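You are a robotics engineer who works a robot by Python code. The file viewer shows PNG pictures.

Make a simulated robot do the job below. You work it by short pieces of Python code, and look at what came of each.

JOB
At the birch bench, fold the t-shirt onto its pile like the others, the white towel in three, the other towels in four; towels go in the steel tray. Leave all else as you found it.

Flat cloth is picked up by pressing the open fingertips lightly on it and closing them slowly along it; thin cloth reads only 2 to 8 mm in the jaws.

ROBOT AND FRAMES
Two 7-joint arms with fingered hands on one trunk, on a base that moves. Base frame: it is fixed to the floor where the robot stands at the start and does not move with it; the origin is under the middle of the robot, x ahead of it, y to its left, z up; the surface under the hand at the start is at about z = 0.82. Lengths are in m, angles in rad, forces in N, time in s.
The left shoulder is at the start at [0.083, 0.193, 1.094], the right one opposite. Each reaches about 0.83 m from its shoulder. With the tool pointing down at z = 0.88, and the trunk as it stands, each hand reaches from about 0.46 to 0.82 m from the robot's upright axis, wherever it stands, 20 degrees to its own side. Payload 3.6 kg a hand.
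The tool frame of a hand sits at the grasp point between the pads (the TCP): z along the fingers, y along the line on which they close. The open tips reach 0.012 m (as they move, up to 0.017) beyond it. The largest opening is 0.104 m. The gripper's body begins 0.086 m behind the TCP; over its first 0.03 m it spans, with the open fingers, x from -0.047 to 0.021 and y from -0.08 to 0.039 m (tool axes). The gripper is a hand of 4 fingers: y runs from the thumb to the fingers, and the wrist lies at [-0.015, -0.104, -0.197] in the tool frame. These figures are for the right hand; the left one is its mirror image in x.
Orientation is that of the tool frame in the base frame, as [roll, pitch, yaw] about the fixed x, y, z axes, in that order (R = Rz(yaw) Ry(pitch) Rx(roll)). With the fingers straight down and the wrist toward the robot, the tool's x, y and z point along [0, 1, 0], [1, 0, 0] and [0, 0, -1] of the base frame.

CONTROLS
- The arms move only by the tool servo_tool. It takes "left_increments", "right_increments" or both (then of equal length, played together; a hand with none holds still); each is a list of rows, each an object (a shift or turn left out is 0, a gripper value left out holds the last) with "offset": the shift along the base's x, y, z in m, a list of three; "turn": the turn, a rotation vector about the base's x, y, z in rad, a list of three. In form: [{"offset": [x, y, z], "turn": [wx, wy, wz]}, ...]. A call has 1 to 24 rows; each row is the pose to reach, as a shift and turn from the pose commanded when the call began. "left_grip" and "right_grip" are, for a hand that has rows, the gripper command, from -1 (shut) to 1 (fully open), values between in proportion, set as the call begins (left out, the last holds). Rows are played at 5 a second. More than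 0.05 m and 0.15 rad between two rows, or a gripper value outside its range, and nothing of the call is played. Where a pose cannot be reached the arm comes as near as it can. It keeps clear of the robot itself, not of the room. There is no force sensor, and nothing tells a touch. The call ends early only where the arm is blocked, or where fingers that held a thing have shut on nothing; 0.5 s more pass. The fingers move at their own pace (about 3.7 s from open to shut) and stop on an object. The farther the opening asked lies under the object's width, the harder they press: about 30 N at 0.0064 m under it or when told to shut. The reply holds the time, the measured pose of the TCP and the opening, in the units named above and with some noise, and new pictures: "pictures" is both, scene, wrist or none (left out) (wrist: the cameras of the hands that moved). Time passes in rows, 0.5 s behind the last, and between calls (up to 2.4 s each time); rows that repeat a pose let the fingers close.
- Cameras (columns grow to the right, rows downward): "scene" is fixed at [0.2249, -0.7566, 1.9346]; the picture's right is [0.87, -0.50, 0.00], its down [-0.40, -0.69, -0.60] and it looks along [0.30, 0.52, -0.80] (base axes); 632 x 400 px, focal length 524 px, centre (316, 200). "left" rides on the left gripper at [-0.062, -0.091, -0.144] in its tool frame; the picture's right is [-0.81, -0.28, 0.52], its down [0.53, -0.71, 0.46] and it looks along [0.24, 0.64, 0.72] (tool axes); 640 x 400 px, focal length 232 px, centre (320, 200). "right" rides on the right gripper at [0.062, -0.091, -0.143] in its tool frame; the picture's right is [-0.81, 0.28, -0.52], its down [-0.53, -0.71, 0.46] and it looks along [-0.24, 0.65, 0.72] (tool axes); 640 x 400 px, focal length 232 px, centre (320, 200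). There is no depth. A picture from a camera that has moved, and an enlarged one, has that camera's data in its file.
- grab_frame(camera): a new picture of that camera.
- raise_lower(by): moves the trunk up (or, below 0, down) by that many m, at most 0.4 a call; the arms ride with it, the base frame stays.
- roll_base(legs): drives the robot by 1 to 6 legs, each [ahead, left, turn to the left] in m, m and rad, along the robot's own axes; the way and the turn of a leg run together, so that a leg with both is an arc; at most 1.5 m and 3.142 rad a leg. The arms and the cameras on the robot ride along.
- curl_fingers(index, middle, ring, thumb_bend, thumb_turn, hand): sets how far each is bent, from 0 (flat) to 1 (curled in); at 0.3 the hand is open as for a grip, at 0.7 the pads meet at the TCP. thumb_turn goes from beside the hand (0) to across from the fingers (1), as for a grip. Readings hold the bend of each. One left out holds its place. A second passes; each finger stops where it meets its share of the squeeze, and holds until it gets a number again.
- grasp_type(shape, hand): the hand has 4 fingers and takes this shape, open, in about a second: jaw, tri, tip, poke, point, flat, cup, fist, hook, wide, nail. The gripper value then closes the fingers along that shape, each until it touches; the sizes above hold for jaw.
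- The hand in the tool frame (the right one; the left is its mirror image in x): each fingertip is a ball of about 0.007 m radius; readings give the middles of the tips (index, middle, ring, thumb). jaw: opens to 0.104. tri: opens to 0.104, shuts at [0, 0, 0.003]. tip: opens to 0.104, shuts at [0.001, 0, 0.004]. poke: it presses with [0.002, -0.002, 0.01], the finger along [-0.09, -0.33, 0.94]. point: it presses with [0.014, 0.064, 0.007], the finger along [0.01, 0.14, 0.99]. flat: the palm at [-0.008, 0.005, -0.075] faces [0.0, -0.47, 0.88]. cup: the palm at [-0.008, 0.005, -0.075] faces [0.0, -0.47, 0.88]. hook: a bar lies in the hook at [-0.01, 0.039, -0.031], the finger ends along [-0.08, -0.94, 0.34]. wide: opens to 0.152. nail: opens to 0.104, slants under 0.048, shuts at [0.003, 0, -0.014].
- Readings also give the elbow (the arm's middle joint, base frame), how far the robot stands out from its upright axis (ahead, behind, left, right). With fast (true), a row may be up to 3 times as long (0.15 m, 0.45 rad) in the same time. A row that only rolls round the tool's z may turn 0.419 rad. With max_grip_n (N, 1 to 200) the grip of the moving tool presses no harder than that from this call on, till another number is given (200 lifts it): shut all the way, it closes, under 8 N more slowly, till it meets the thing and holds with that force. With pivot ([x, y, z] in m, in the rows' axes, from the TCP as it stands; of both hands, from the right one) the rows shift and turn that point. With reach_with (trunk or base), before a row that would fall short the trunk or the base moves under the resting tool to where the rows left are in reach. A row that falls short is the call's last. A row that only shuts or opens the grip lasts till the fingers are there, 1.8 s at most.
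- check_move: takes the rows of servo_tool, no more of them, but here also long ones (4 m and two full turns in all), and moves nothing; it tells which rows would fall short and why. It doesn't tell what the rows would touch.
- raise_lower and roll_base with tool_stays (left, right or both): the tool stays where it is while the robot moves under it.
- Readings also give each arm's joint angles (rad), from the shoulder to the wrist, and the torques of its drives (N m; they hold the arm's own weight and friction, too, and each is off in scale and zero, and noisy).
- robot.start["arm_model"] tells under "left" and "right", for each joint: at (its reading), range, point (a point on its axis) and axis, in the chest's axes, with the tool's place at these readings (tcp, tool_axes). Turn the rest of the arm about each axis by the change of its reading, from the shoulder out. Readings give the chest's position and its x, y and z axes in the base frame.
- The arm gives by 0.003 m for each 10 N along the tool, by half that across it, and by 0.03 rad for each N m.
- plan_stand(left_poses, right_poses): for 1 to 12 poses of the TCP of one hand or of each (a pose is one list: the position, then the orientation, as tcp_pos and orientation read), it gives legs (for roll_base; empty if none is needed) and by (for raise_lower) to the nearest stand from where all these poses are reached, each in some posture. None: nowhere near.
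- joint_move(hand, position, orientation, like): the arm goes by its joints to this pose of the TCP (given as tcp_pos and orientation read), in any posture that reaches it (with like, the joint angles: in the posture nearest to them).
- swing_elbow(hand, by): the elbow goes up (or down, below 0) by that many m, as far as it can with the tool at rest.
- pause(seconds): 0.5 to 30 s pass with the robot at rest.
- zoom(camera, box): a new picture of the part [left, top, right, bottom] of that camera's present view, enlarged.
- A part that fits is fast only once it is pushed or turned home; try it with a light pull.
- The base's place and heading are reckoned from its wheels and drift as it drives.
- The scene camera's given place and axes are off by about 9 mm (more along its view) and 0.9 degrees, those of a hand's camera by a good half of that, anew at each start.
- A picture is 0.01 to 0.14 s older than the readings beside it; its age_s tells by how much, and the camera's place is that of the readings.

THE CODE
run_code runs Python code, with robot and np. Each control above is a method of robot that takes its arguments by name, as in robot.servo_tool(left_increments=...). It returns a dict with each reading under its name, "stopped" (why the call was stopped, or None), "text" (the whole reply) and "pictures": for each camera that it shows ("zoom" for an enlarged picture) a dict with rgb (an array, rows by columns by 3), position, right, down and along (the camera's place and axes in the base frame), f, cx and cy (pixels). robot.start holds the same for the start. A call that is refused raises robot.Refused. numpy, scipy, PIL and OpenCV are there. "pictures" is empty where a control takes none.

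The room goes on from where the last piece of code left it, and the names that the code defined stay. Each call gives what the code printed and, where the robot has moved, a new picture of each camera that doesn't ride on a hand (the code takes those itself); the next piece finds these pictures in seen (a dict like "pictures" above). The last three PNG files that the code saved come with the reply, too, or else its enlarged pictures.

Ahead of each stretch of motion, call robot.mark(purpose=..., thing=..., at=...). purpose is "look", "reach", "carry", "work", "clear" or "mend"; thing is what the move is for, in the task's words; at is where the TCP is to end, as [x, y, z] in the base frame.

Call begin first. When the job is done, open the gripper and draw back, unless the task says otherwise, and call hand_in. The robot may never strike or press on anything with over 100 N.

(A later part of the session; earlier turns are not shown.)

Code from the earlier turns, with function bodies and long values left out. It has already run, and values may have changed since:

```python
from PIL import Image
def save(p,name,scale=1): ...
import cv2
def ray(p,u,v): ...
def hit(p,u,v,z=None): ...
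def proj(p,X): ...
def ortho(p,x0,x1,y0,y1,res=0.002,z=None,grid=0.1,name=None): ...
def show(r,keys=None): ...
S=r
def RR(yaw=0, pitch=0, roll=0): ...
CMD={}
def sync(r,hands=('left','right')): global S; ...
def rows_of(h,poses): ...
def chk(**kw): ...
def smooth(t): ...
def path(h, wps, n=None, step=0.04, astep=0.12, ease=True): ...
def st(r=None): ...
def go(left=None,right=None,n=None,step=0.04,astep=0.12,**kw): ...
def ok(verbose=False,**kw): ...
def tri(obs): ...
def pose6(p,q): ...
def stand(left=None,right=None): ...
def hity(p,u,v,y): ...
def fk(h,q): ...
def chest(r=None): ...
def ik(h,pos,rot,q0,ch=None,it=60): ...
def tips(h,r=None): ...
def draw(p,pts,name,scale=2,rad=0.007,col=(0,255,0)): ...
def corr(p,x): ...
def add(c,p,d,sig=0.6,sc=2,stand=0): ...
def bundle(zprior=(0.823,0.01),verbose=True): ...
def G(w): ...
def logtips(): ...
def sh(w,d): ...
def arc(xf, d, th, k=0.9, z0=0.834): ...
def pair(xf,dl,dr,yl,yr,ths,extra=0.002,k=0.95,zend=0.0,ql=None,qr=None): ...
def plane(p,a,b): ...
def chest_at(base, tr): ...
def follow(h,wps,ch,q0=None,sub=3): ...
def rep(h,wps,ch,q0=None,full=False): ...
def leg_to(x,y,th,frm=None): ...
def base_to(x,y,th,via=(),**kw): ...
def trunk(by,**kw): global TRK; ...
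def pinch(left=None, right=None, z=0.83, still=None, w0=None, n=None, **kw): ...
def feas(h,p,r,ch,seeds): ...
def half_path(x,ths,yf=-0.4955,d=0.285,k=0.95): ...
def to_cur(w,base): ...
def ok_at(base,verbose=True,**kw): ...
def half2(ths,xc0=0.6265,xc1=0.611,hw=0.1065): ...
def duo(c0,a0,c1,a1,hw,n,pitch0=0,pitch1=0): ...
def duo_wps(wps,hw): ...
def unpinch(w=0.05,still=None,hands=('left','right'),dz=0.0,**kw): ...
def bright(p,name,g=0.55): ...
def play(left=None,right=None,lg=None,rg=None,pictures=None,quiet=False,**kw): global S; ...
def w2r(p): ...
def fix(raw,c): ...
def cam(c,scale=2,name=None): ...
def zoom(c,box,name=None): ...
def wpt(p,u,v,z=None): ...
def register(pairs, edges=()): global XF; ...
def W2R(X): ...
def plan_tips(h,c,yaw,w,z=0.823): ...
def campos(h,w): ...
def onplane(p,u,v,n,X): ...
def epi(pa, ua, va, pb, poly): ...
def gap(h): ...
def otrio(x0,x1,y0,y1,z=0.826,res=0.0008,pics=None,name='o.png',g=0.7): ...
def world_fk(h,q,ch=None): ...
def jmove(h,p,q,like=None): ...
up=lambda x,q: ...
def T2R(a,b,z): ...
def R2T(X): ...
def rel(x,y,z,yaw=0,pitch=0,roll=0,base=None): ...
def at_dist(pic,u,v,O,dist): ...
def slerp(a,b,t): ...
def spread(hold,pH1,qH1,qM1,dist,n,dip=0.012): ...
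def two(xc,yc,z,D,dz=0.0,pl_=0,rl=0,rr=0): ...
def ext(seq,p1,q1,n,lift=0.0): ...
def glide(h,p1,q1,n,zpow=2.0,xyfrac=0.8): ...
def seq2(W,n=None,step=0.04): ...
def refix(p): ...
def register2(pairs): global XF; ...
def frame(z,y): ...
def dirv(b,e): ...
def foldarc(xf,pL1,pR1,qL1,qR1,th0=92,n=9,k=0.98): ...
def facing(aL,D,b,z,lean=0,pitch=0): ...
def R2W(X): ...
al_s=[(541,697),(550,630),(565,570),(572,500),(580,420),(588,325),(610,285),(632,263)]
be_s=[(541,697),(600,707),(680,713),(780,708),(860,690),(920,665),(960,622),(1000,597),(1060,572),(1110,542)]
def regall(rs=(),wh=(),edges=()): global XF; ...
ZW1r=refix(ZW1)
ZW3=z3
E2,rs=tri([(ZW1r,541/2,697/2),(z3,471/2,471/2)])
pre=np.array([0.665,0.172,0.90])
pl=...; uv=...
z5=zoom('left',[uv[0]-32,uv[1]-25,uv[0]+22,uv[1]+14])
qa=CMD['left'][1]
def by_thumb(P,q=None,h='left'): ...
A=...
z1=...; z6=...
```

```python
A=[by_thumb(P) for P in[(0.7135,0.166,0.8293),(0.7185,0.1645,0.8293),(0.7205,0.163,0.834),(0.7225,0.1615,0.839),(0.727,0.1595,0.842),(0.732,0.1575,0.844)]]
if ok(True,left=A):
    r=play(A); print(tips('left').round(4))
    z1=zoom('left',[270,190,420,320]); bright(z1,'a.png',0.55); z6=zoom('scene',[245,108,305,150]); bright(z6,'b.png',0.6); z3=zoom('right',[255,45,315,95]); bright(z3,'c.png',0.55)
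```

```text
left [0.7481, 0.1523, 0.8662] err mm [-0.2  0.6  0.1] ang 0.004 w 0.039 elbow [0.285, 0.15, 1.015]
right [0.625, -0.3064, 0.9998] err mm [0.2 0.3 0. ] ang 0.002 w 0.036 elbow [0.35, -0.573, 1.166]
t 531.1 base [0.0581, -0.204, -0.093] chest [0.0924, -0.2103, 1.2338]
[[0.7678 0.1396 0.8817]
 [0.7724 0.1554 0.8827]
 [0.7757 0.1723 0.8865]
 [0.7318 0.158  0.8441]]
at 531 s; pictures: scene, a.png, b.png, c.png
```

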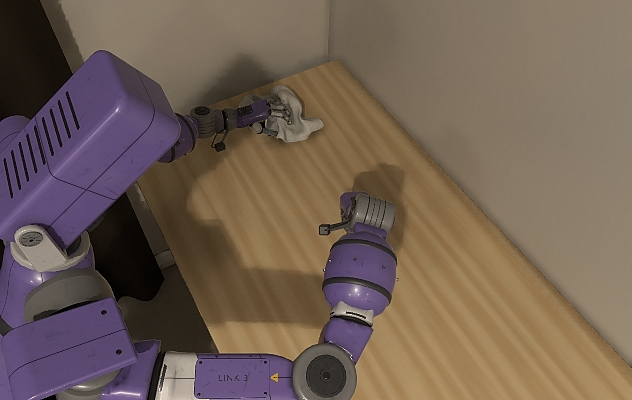

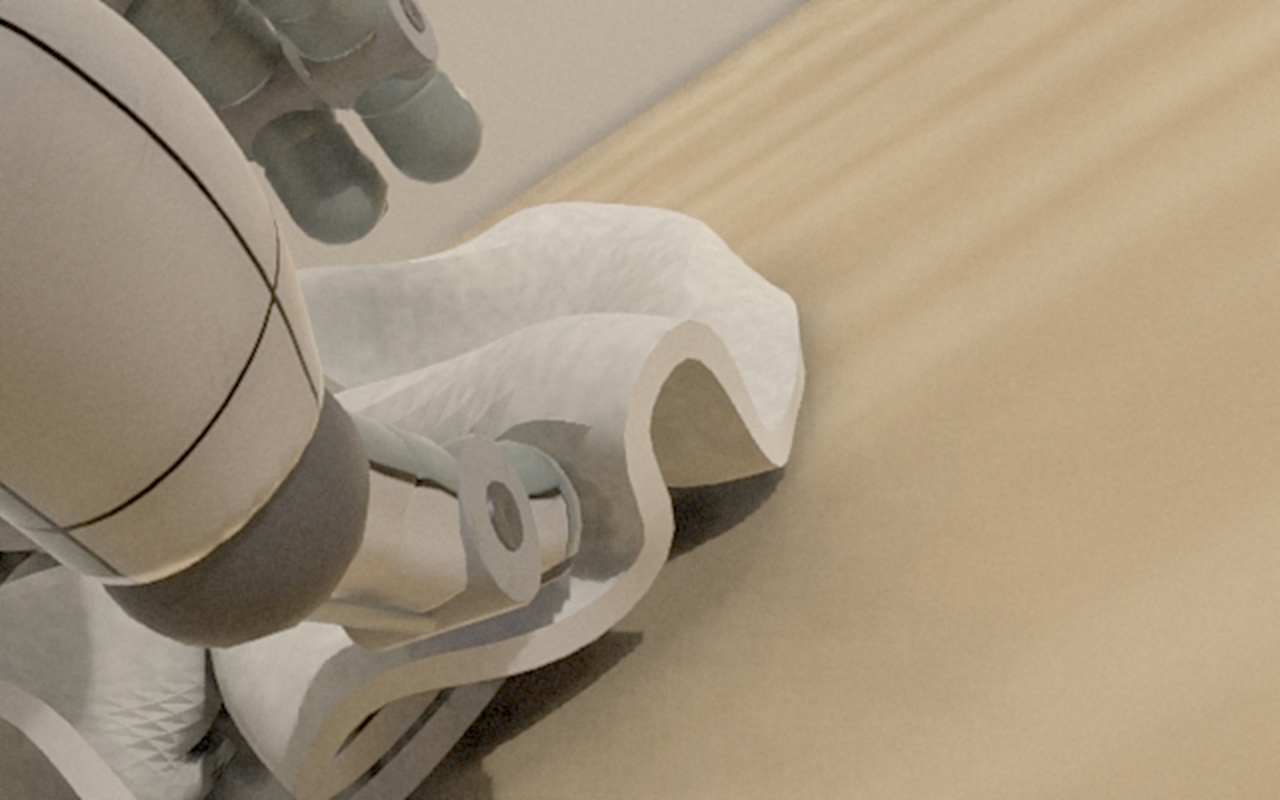

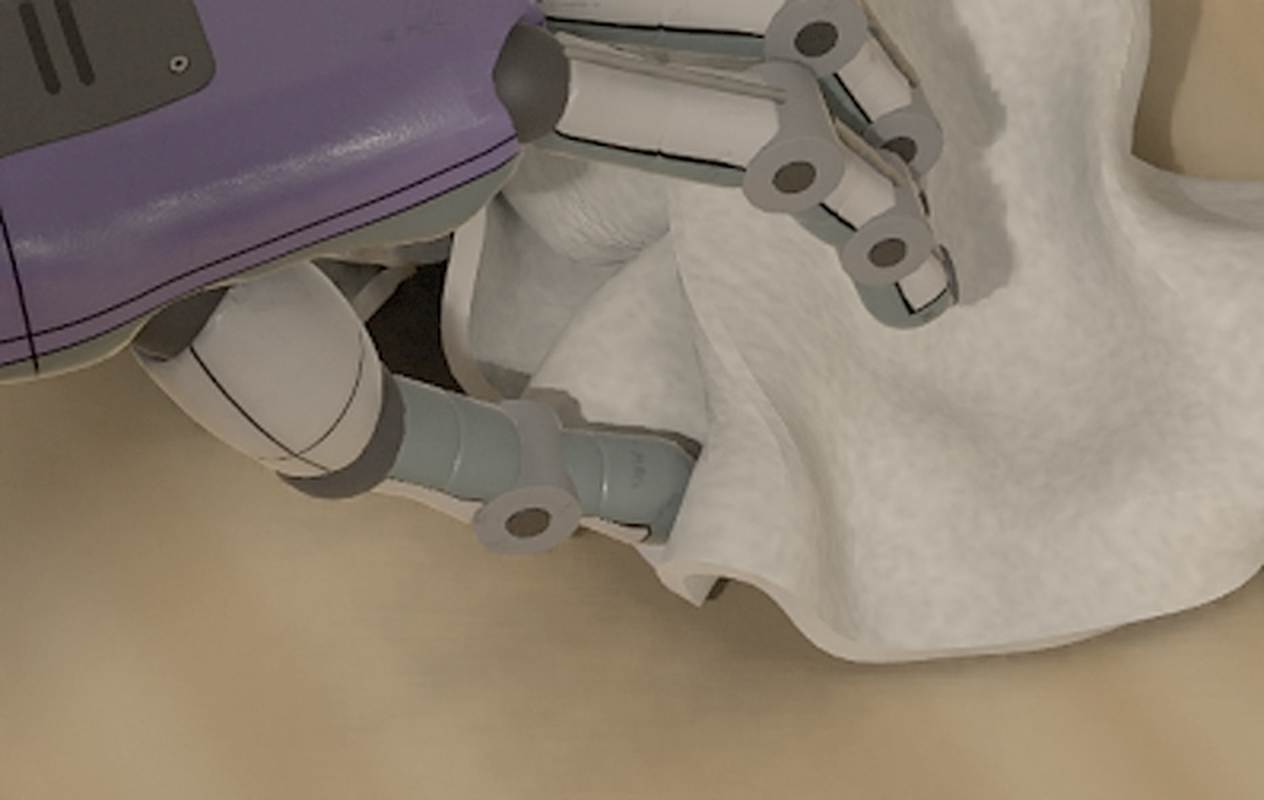

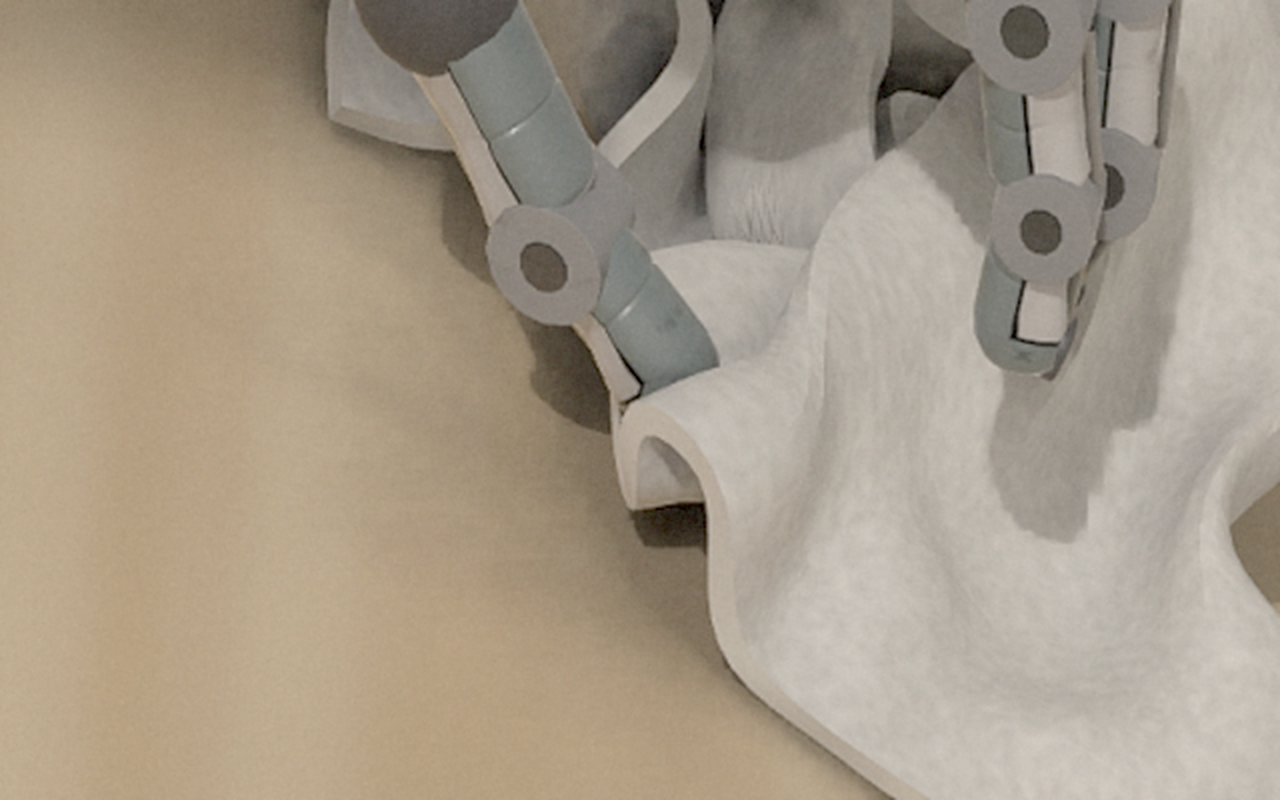

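```python
PLpre=pl
z1=zoom('left',[170,270,330,400]); bright(z1,'a.png',0.5); z3=zoom('right',[240,15,320,85]); bright(z3,'b.png',0.55)
im=cv2.resize(np.ascontiguousarray(PLpre['rgb'][270:400,190:360]).astype(np.uint8),None,fx=6,fy=6,interpolation=cv2.INTER_CUBIC); Image.fromarray((255*(im/255.)**0.6).astype(np.uint8)).save('c.png')
```

```text
at 531 s; pictures: a.png, b.png, c.png
```

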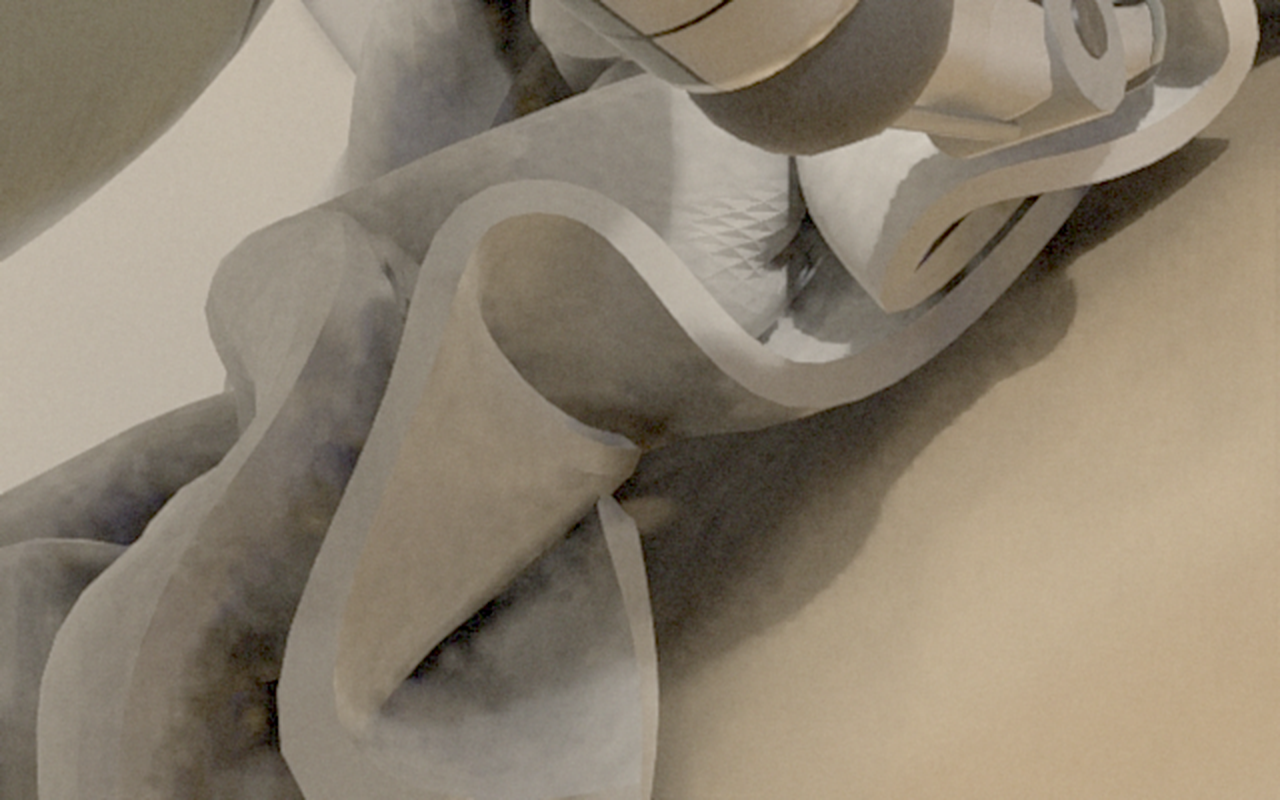

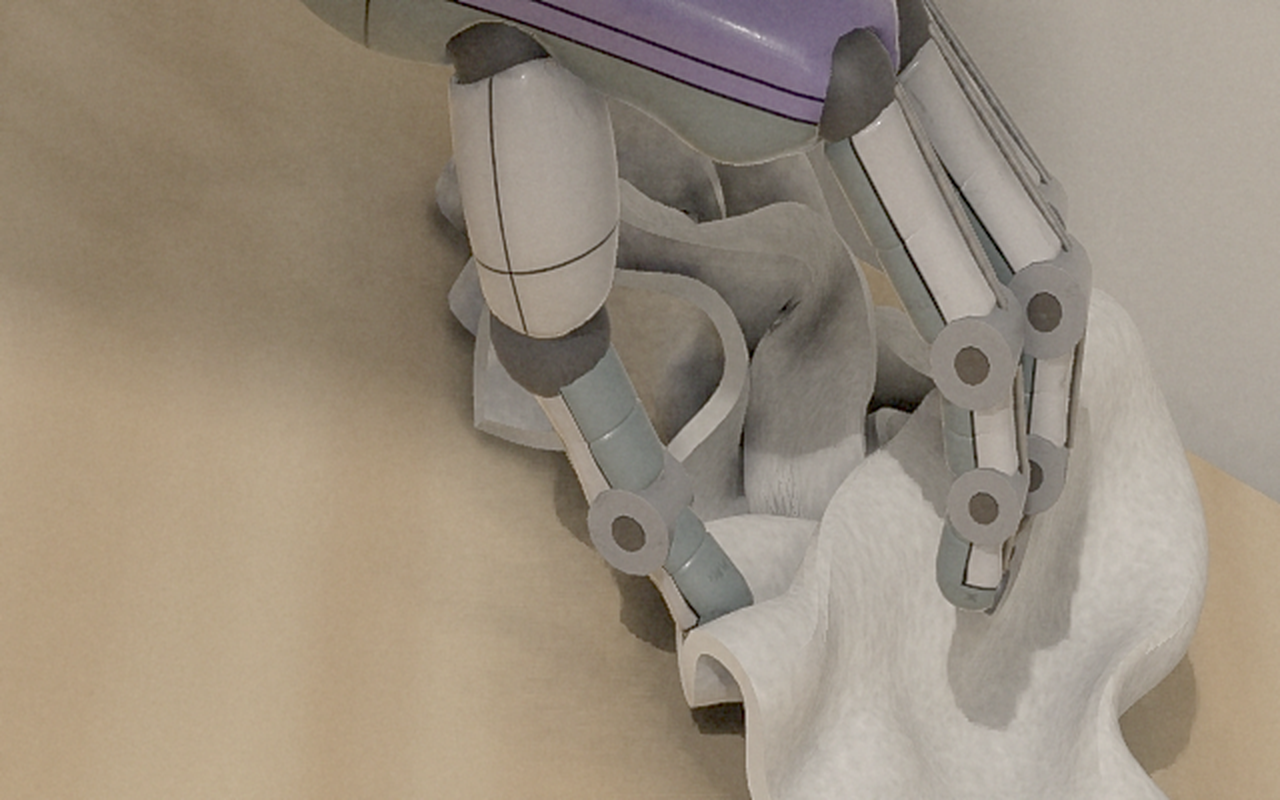

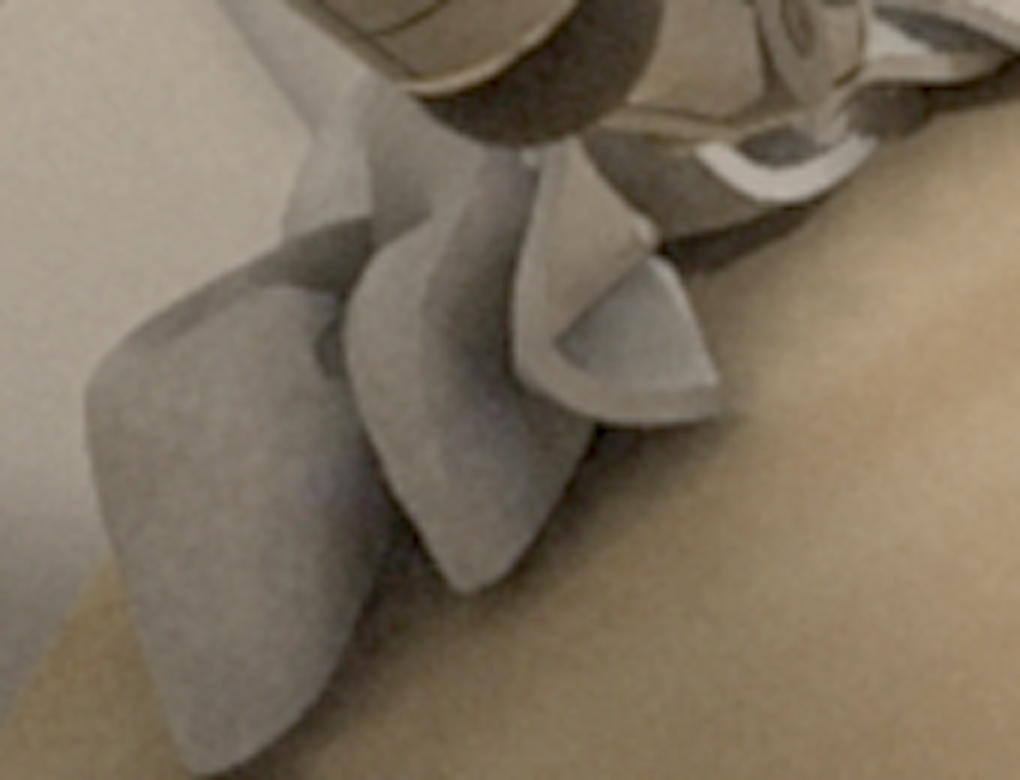

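```python
u,v=(190+716/6),(270+384/6)
print(tri([(PLpre,u,v),(ZW1r,333/2,578/2)]),tri([(PLpre,u,v),(z3,482/2,410/2)]),hit(PLpre,u,v,0.827))
dl_s=[(333,585),(370,555),(405,520),(440,490)]
for uu,vv in[(700,335),(680,285),(660,260)]: print('delta',epi(PLpre,2*(190+uu/6),2*(270+vv/6),ZW1r,dl_s))
ga_s=[(333,585),(310,550),(290,510),(290,485),(320,462),(380,432),(440,403),(470,425)]
for uu,vv in[(660,402),(600,400),(560,380),(530,340),(525,280),(545,200)]: print('gamma',epi(PLpre,2*(190+uu/6),2*(270+vv/6),ZW1r,ga_s))
print('lump',hit(PLpre,190+465/6,270+592/6,0.822),hit(PLpre,190+590/6,270+430/6,0.822),hit(PLpre,190+200/6,270+775/6,0.822))
```

```text
(array([0.6919, 0.2237, 0.827 ]), [array([-1.4, -0.3]), array([0.7, 2.4])]) (array([0.6956, 0.2239, 0.8244]), [array([-0.2, -0.2]), array([-0.4,  0.5])]) [0.68999558 0.22225827 0.827     ]
delta (array([0.6976, 0.2222, 0.8308]), 0.2)
delta (array([0.708 , 0.2231, 0.8343]), 0.2)
delta (array([0.7173, 0.2259, 0.8356]), 0.2)
gamma (array([0.6913, 0.2307, 0.8291]), 0.3)
gamma (array([0.6908, 0.2373, 0.835 ]), 0.3)
gamma (array([0.6898, 0.2399, 0.8413]), 0.3)
gamma (array([0.6905, 0.2403, 0.8485]), 0.1)
gamma (array([0.6923, 0.2366, 0.8555]), 0.2)
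gamma (array([0.7421, 0.243 , 0.8469]), 0.4)
lump [0.69388701 0.27001704 0.822     ] [0.71166434 0.24875578 0.822     ] [0.69646919 0.31649842 0.822     ]
at 531 s; pictures: none, as the robot has not moved
```

```python
def thumb_pose(P,q,w): return (np.array(P,float)-q.apply([0.0005,-(w/2+0.0078),0.0034-0.0014*(w-0.04)/0.064]),q)
q0=CMD['left'][1];q1=RR(10,45)
Ps=[(0.718,0.160,0.847),(0.700,0.166,0.851),(0.684,0.178,0.855),(0.673,0.195,0.856),(0.670,0.212,0.853),(0.676,0.223,0.849),(0.687,0.2265,0.845),(0.697,0.228,0.842)]
A=[thumb_pose(P,slerp(q0,q1,min(1,(k+1)/6)),min(0.076,0.039+0.0056*(k+1))) for k,P in enumerate(Ps)]
print(rep('left',A,chest(),full=True))
if ok(True,left=A):
    robot.mark(purpose='mend',thing='white towel',at=[float(x) for x in A[-1][0]])
    r=play(A,lg=G(0.076)); print(tips('left').round(4),S['left_fingertips'],S['left_joint angles'])
    z1=zoom('left',[250,200,420,350]); bright(z1,'a.png',0.5); z6=zoom('scene',[232,100,292,145]); bright(z6,'b.png',0.6); z3=zoom('right',[240,15,310,75]); bright(z3,'c.png',0.55)
```

```text
[0.74 0.16 0.87] 0.000 [ 0.75  0.68 -0.15  1.03  2.31 -0.37 -1.67] [0.26 0.16 1.01]
    [0.72 0.16 0.88] 0.000 [ 0.64  0.73 -0.16  1.19  2.31 -0.2  -1.59] [0.23 0.18 1.  ]
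    [0.71 0.18 0.88] 0.000 [ 0.56  0.78 -0.16  1.3   2.33 -0.06 -1.54] [0.21 0.19 1.01]
    [0.7  0.19 0.89] 0.000 [ 0.51  0.8  -0.15  1.35  2.35  0.05 -1.52] [0.2  0.2  1.01]
    [0.7  0.21 0.88] 0.000 [ 0.5   0.8  -0.14  1.35  2.36  0.12 -1.52] [0.2  0.2  1.01]
    [0.7  0.23 0.88] 0.000 [ 0.55  0.79 -0.17  1.32  2.36  0.2  -1.53] [0.21 0.19 1.01]
    [0.72 0.23 0.88] 0.000 [ 0.6   0.76 -0.17  1.24  2.34  0.15 -1.53] [0.22 0.18 1.01]
    [0.73 0.23 0.88] 0.000 [ 0.65  0.72 -0.16  1.17  2.3   0.11 -1.54] [0.23 0.17 1.  ]
ok ok ok ok ok ok ok ok
left [0.7274, 0.2331, 0.8758] err mm [ 0.2  0.3 -0.4] ang 0.002 w 0.076 elbow [0.235, 0.172, 1.003]
right [0.6248, -0.3063, 0.9999] err mm [0.  0.4 0.1] ang 0.003 w 0.036 elbow [0.35, -0.573, 1.166]
t 533.2 base [0.0581, -0.204, -0.093] chest [0.0921, -0.2102, 1.2342]
[[0.7621 0.2335 0.9047]
 [0.7595 0.25   0.9043]
 [0.7534 0.2651 0.9072]
 [0.6964 0.2282 0.841 ]] [[-0.0057, 0.0447, 0.0038], [0.011, 0.0446, 0.0043], [0.0269, 0.0443, -0.0002], [0.0006, -0.0468, 0.0024]] [0.651, 0.712, -0.145, 1.166, 2.314, 0.105, -1.566]
at 533 s; pictures: scene, a.png, b.png, c.png
```

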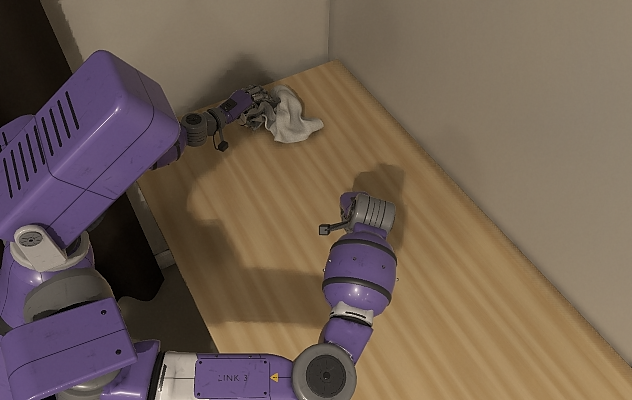

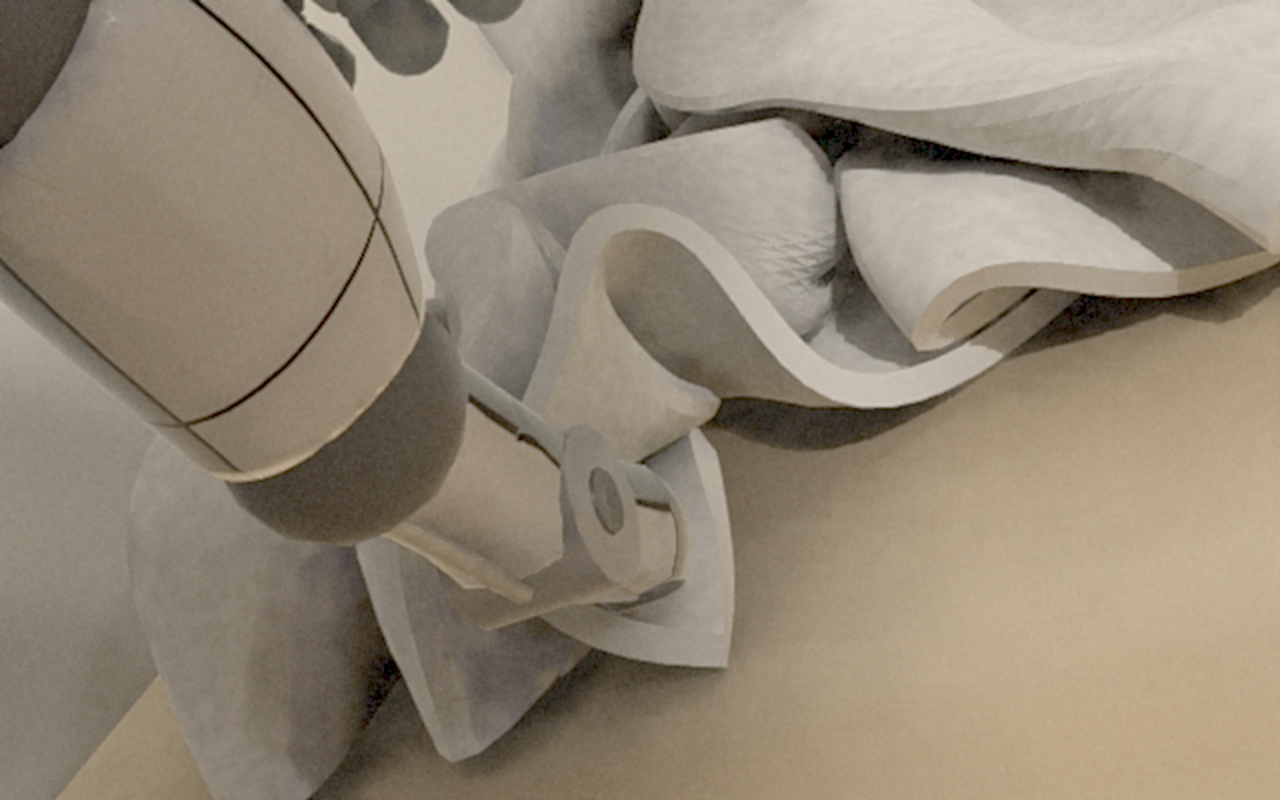

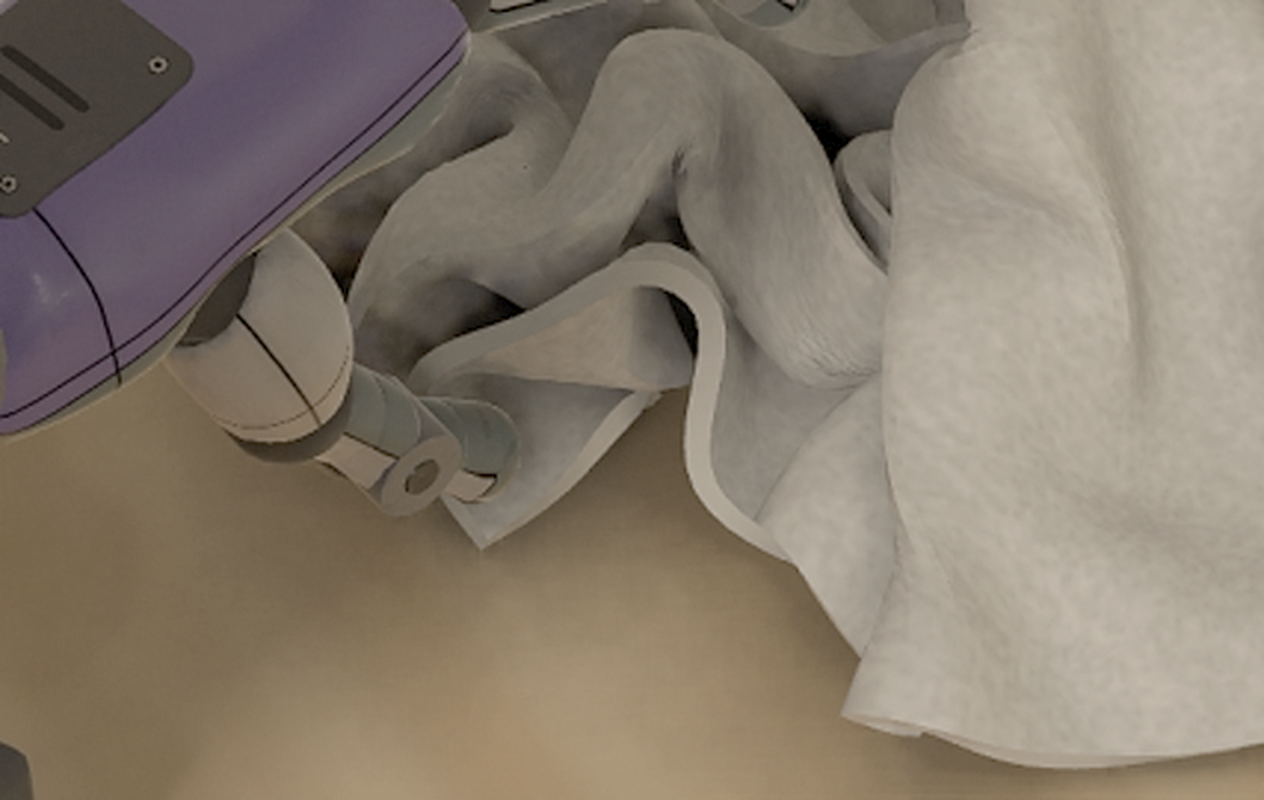

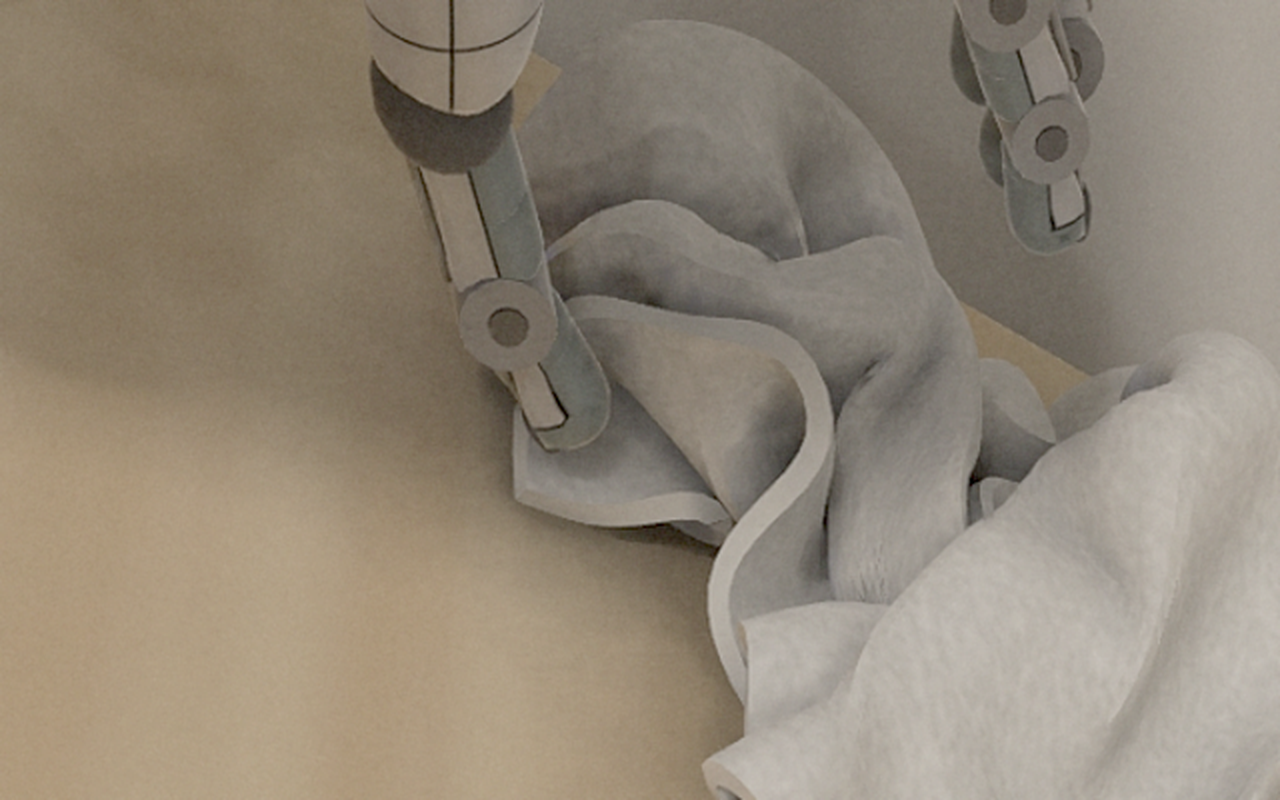

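```python
pl=cam('left',2,'l.png'); ps=cam('scene',2,'s.png'); pr=cam('right',2,'r.png')
st(); print(tips('left').round(4))
```

```text
left [0.7274, 0.2331, 0.8758] err mm [ 0.2  0.3 -0.4] ang 0.002 w 0.076 elbow [0.235, 0.172, 1.003]
right [0.6248, -0.3063, 0.9999] err mm [0.  0.4 0.1] ang 0.003 w 0.036 elbow [0.35, -0.573, 1.166]
t 533.2 base [0.0581, -0.204, -0.093] chest [0.0921, -0.2102, 1.2342]
[[0.7621 0.2335 0.9047]
 [0.7595 0.25   0.9043]
 [0.7534 0.2651 0.9072]
 [0.6964 0.2282 0.841 ]]
at 533 s; pictures: l.png, s.png, r.png
```

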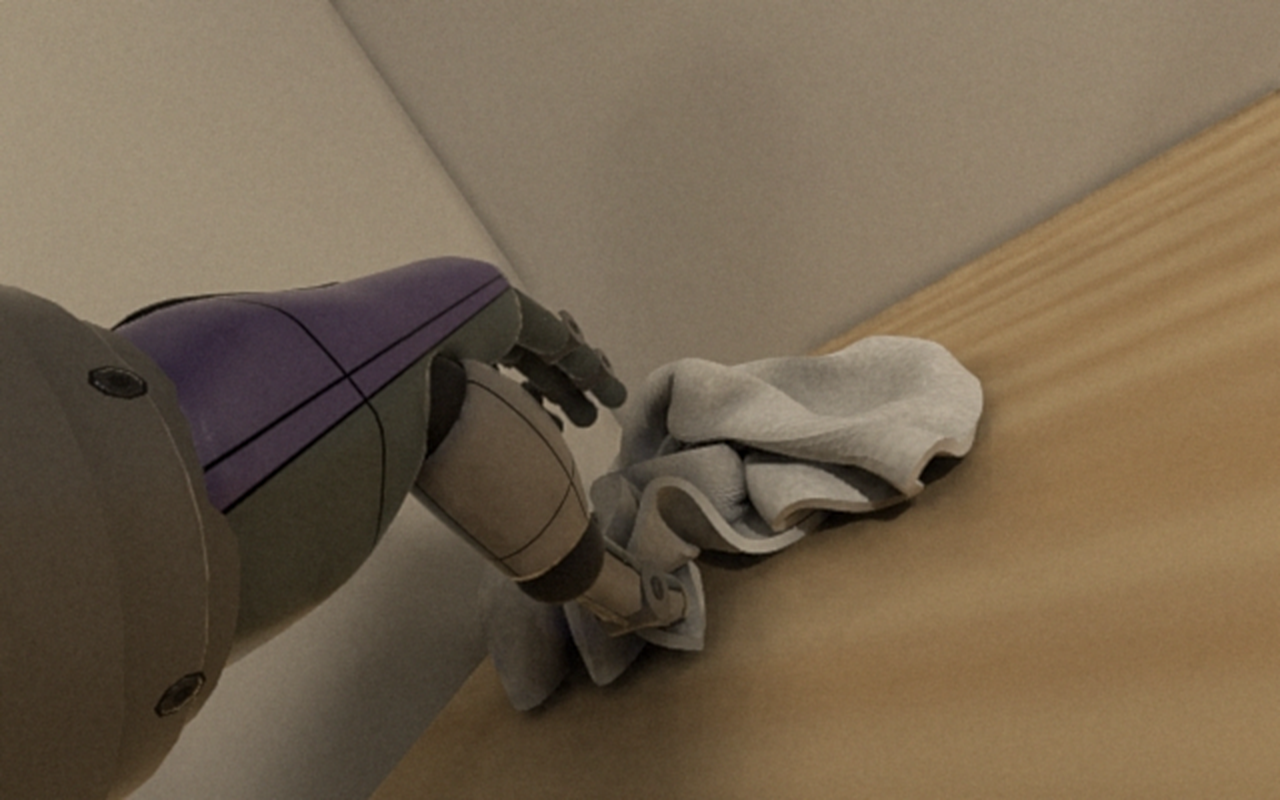

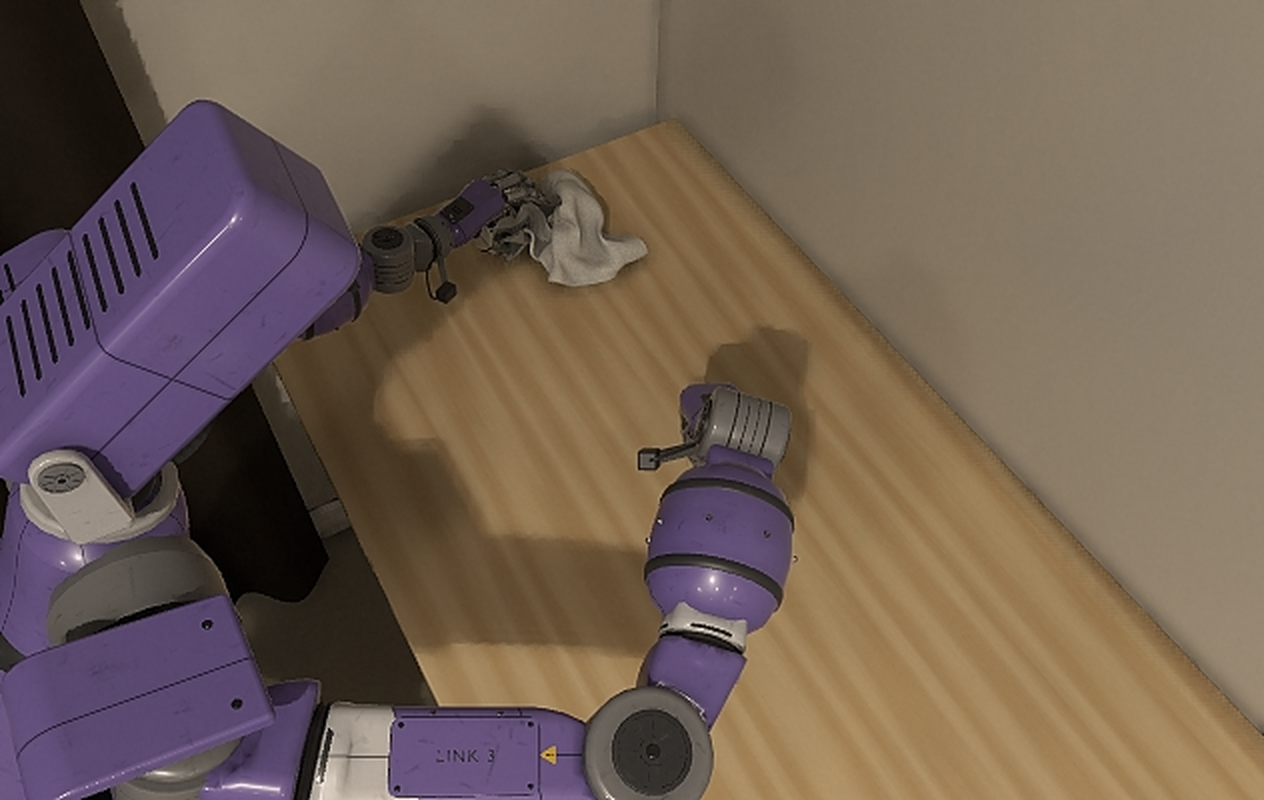

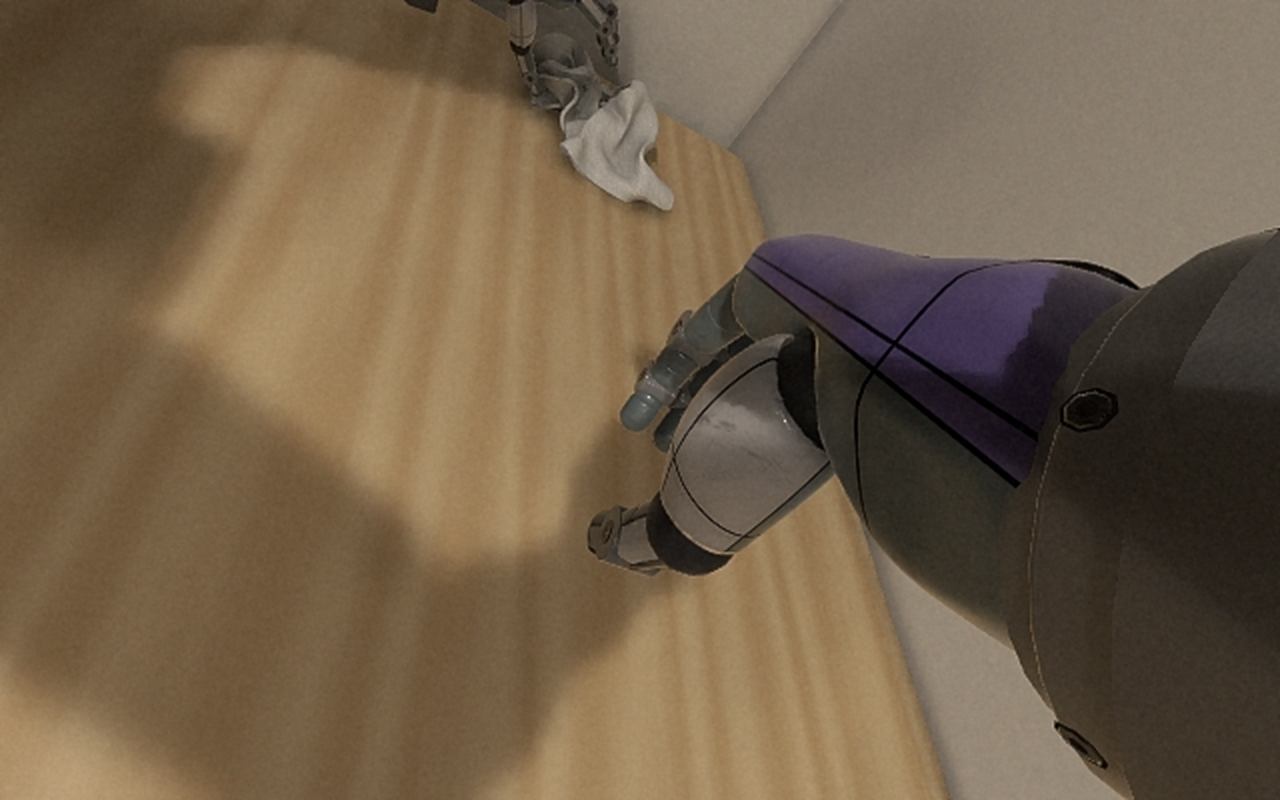

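```python
HD=np.degrees(S['robot x, y, heading'][2])
q=CMD['left'][1]
pts=[(0.699,0.229,0.834),(0.701,0.229,0.8297),(0.701,0.229,0.8295)]
A=np.array([0.701,0.229,0.8295]);B=np.array([0.648,0.172,0.8295])
for t in (0.1,0.25,0.45,0.65,0.85,1.0): pts.append(A*(1-t)+B*t)
seq=[by_thumb(P_,q) for P_ in pts]
print(ok(True,left=seq)); print(rep('left',seq,chest(),full=True))
```

```text
True
    [0.73 0.23 0.87] 0.000 [ 0.67  0.67 -0.1   1.12  2.27  0.06 -1.58] [0.24 0.16 1.  ]
    [0.73 0.23 0.86] 0.000 [ 0.68  0.64 -0.07  1.09  2.24  0.03 -1.6 ] [0.24 0.15 0.99]
    [0.73 0.23 0.86] 0.000 [ 0.68  0.64 -0.06  1.09  2.24  0.03 -1.6 ] [0.24 0.15 0.99]
    [0.73 0.23 0.86] 0.000 [ 0.65  0.65 -0.08  1.14  2.26  0.07 -1.59] [0.24 0.16 0.99]
    [0.72 0.22 0.86] 0.000 [ 0.61  0.67 -0.11  1.21  2.28  0.12 -1.58] [0.23 0.16 0.99]
    [0.71 0.21 0.86] 0.000 [ 0.56  0.69 -0.13  1.29  2.31  0.18 -1.58] [0.21 0.17 0.99]
    [0.7  0.2  0.86] 0.000 [ 0.51  0.7  -0.14  1.36  2.33  0.23 -1.58] [0.2  0.17 0.99]
    [0.69 0.19 0.86] 0.000 [ 0.46  0.71 -0.14  1.43  2.34  0.28 -1.59] [0.19 0.17 0.99]
    [0.68 0.18 0.86] 0.000 [ 0.43  0.71 -0.14  1.48  2.35  0.31 -1.59] [0.18 0.18 0.99]
ok ok ok ok ok ok ok ok ok
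at 533 s; pictures: scene
```

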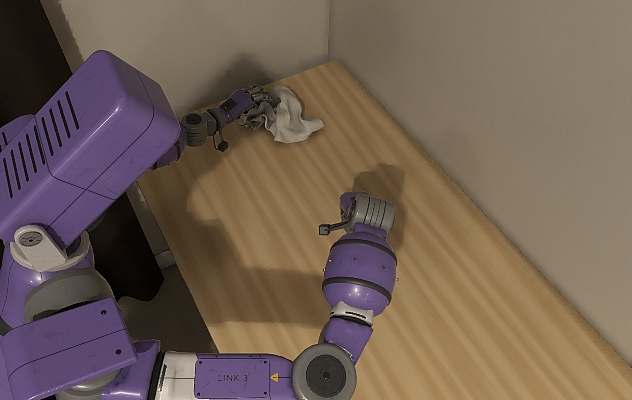

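```python
robot.mark(purpose='work',thing='white towel',at=[float(x) for x in seq[-1][0]])
r=play(left=seq)
pl=cam('left',2,'l.png'); z1=zoom('right',(230,0,350,110),'zr.png'); z2=zoom('scene',(220,70,330,160),'zs.png')
print(tips('left').round(4))
```

```text
left [0.6784, 0.1768, 0.8654] err mm [-0.6 -0.1  1.1] ang 0.003 w 0.077 elbow [0.183, 0.176, 0.989]
right [0.6246, -0.3064, 0.9998] err mm [-0.2  0.3  0. ] ang 0.000 w 0.036 elbow [0.35, -0.573, 1.166]
t 535.3 base [0.0581, -0.204, -0.093] chest [0.0918, -0.2102, 1.2346]
[[0.7132 0.1773 0.8943]
 [0.7105 0.1938 0.8939]
 [0.7043 0.2088 0.8968]
 [0.6499 0.1723 0.8316]]
at 535 s; pictures: scene, l.png, zr.png, zs.png
```

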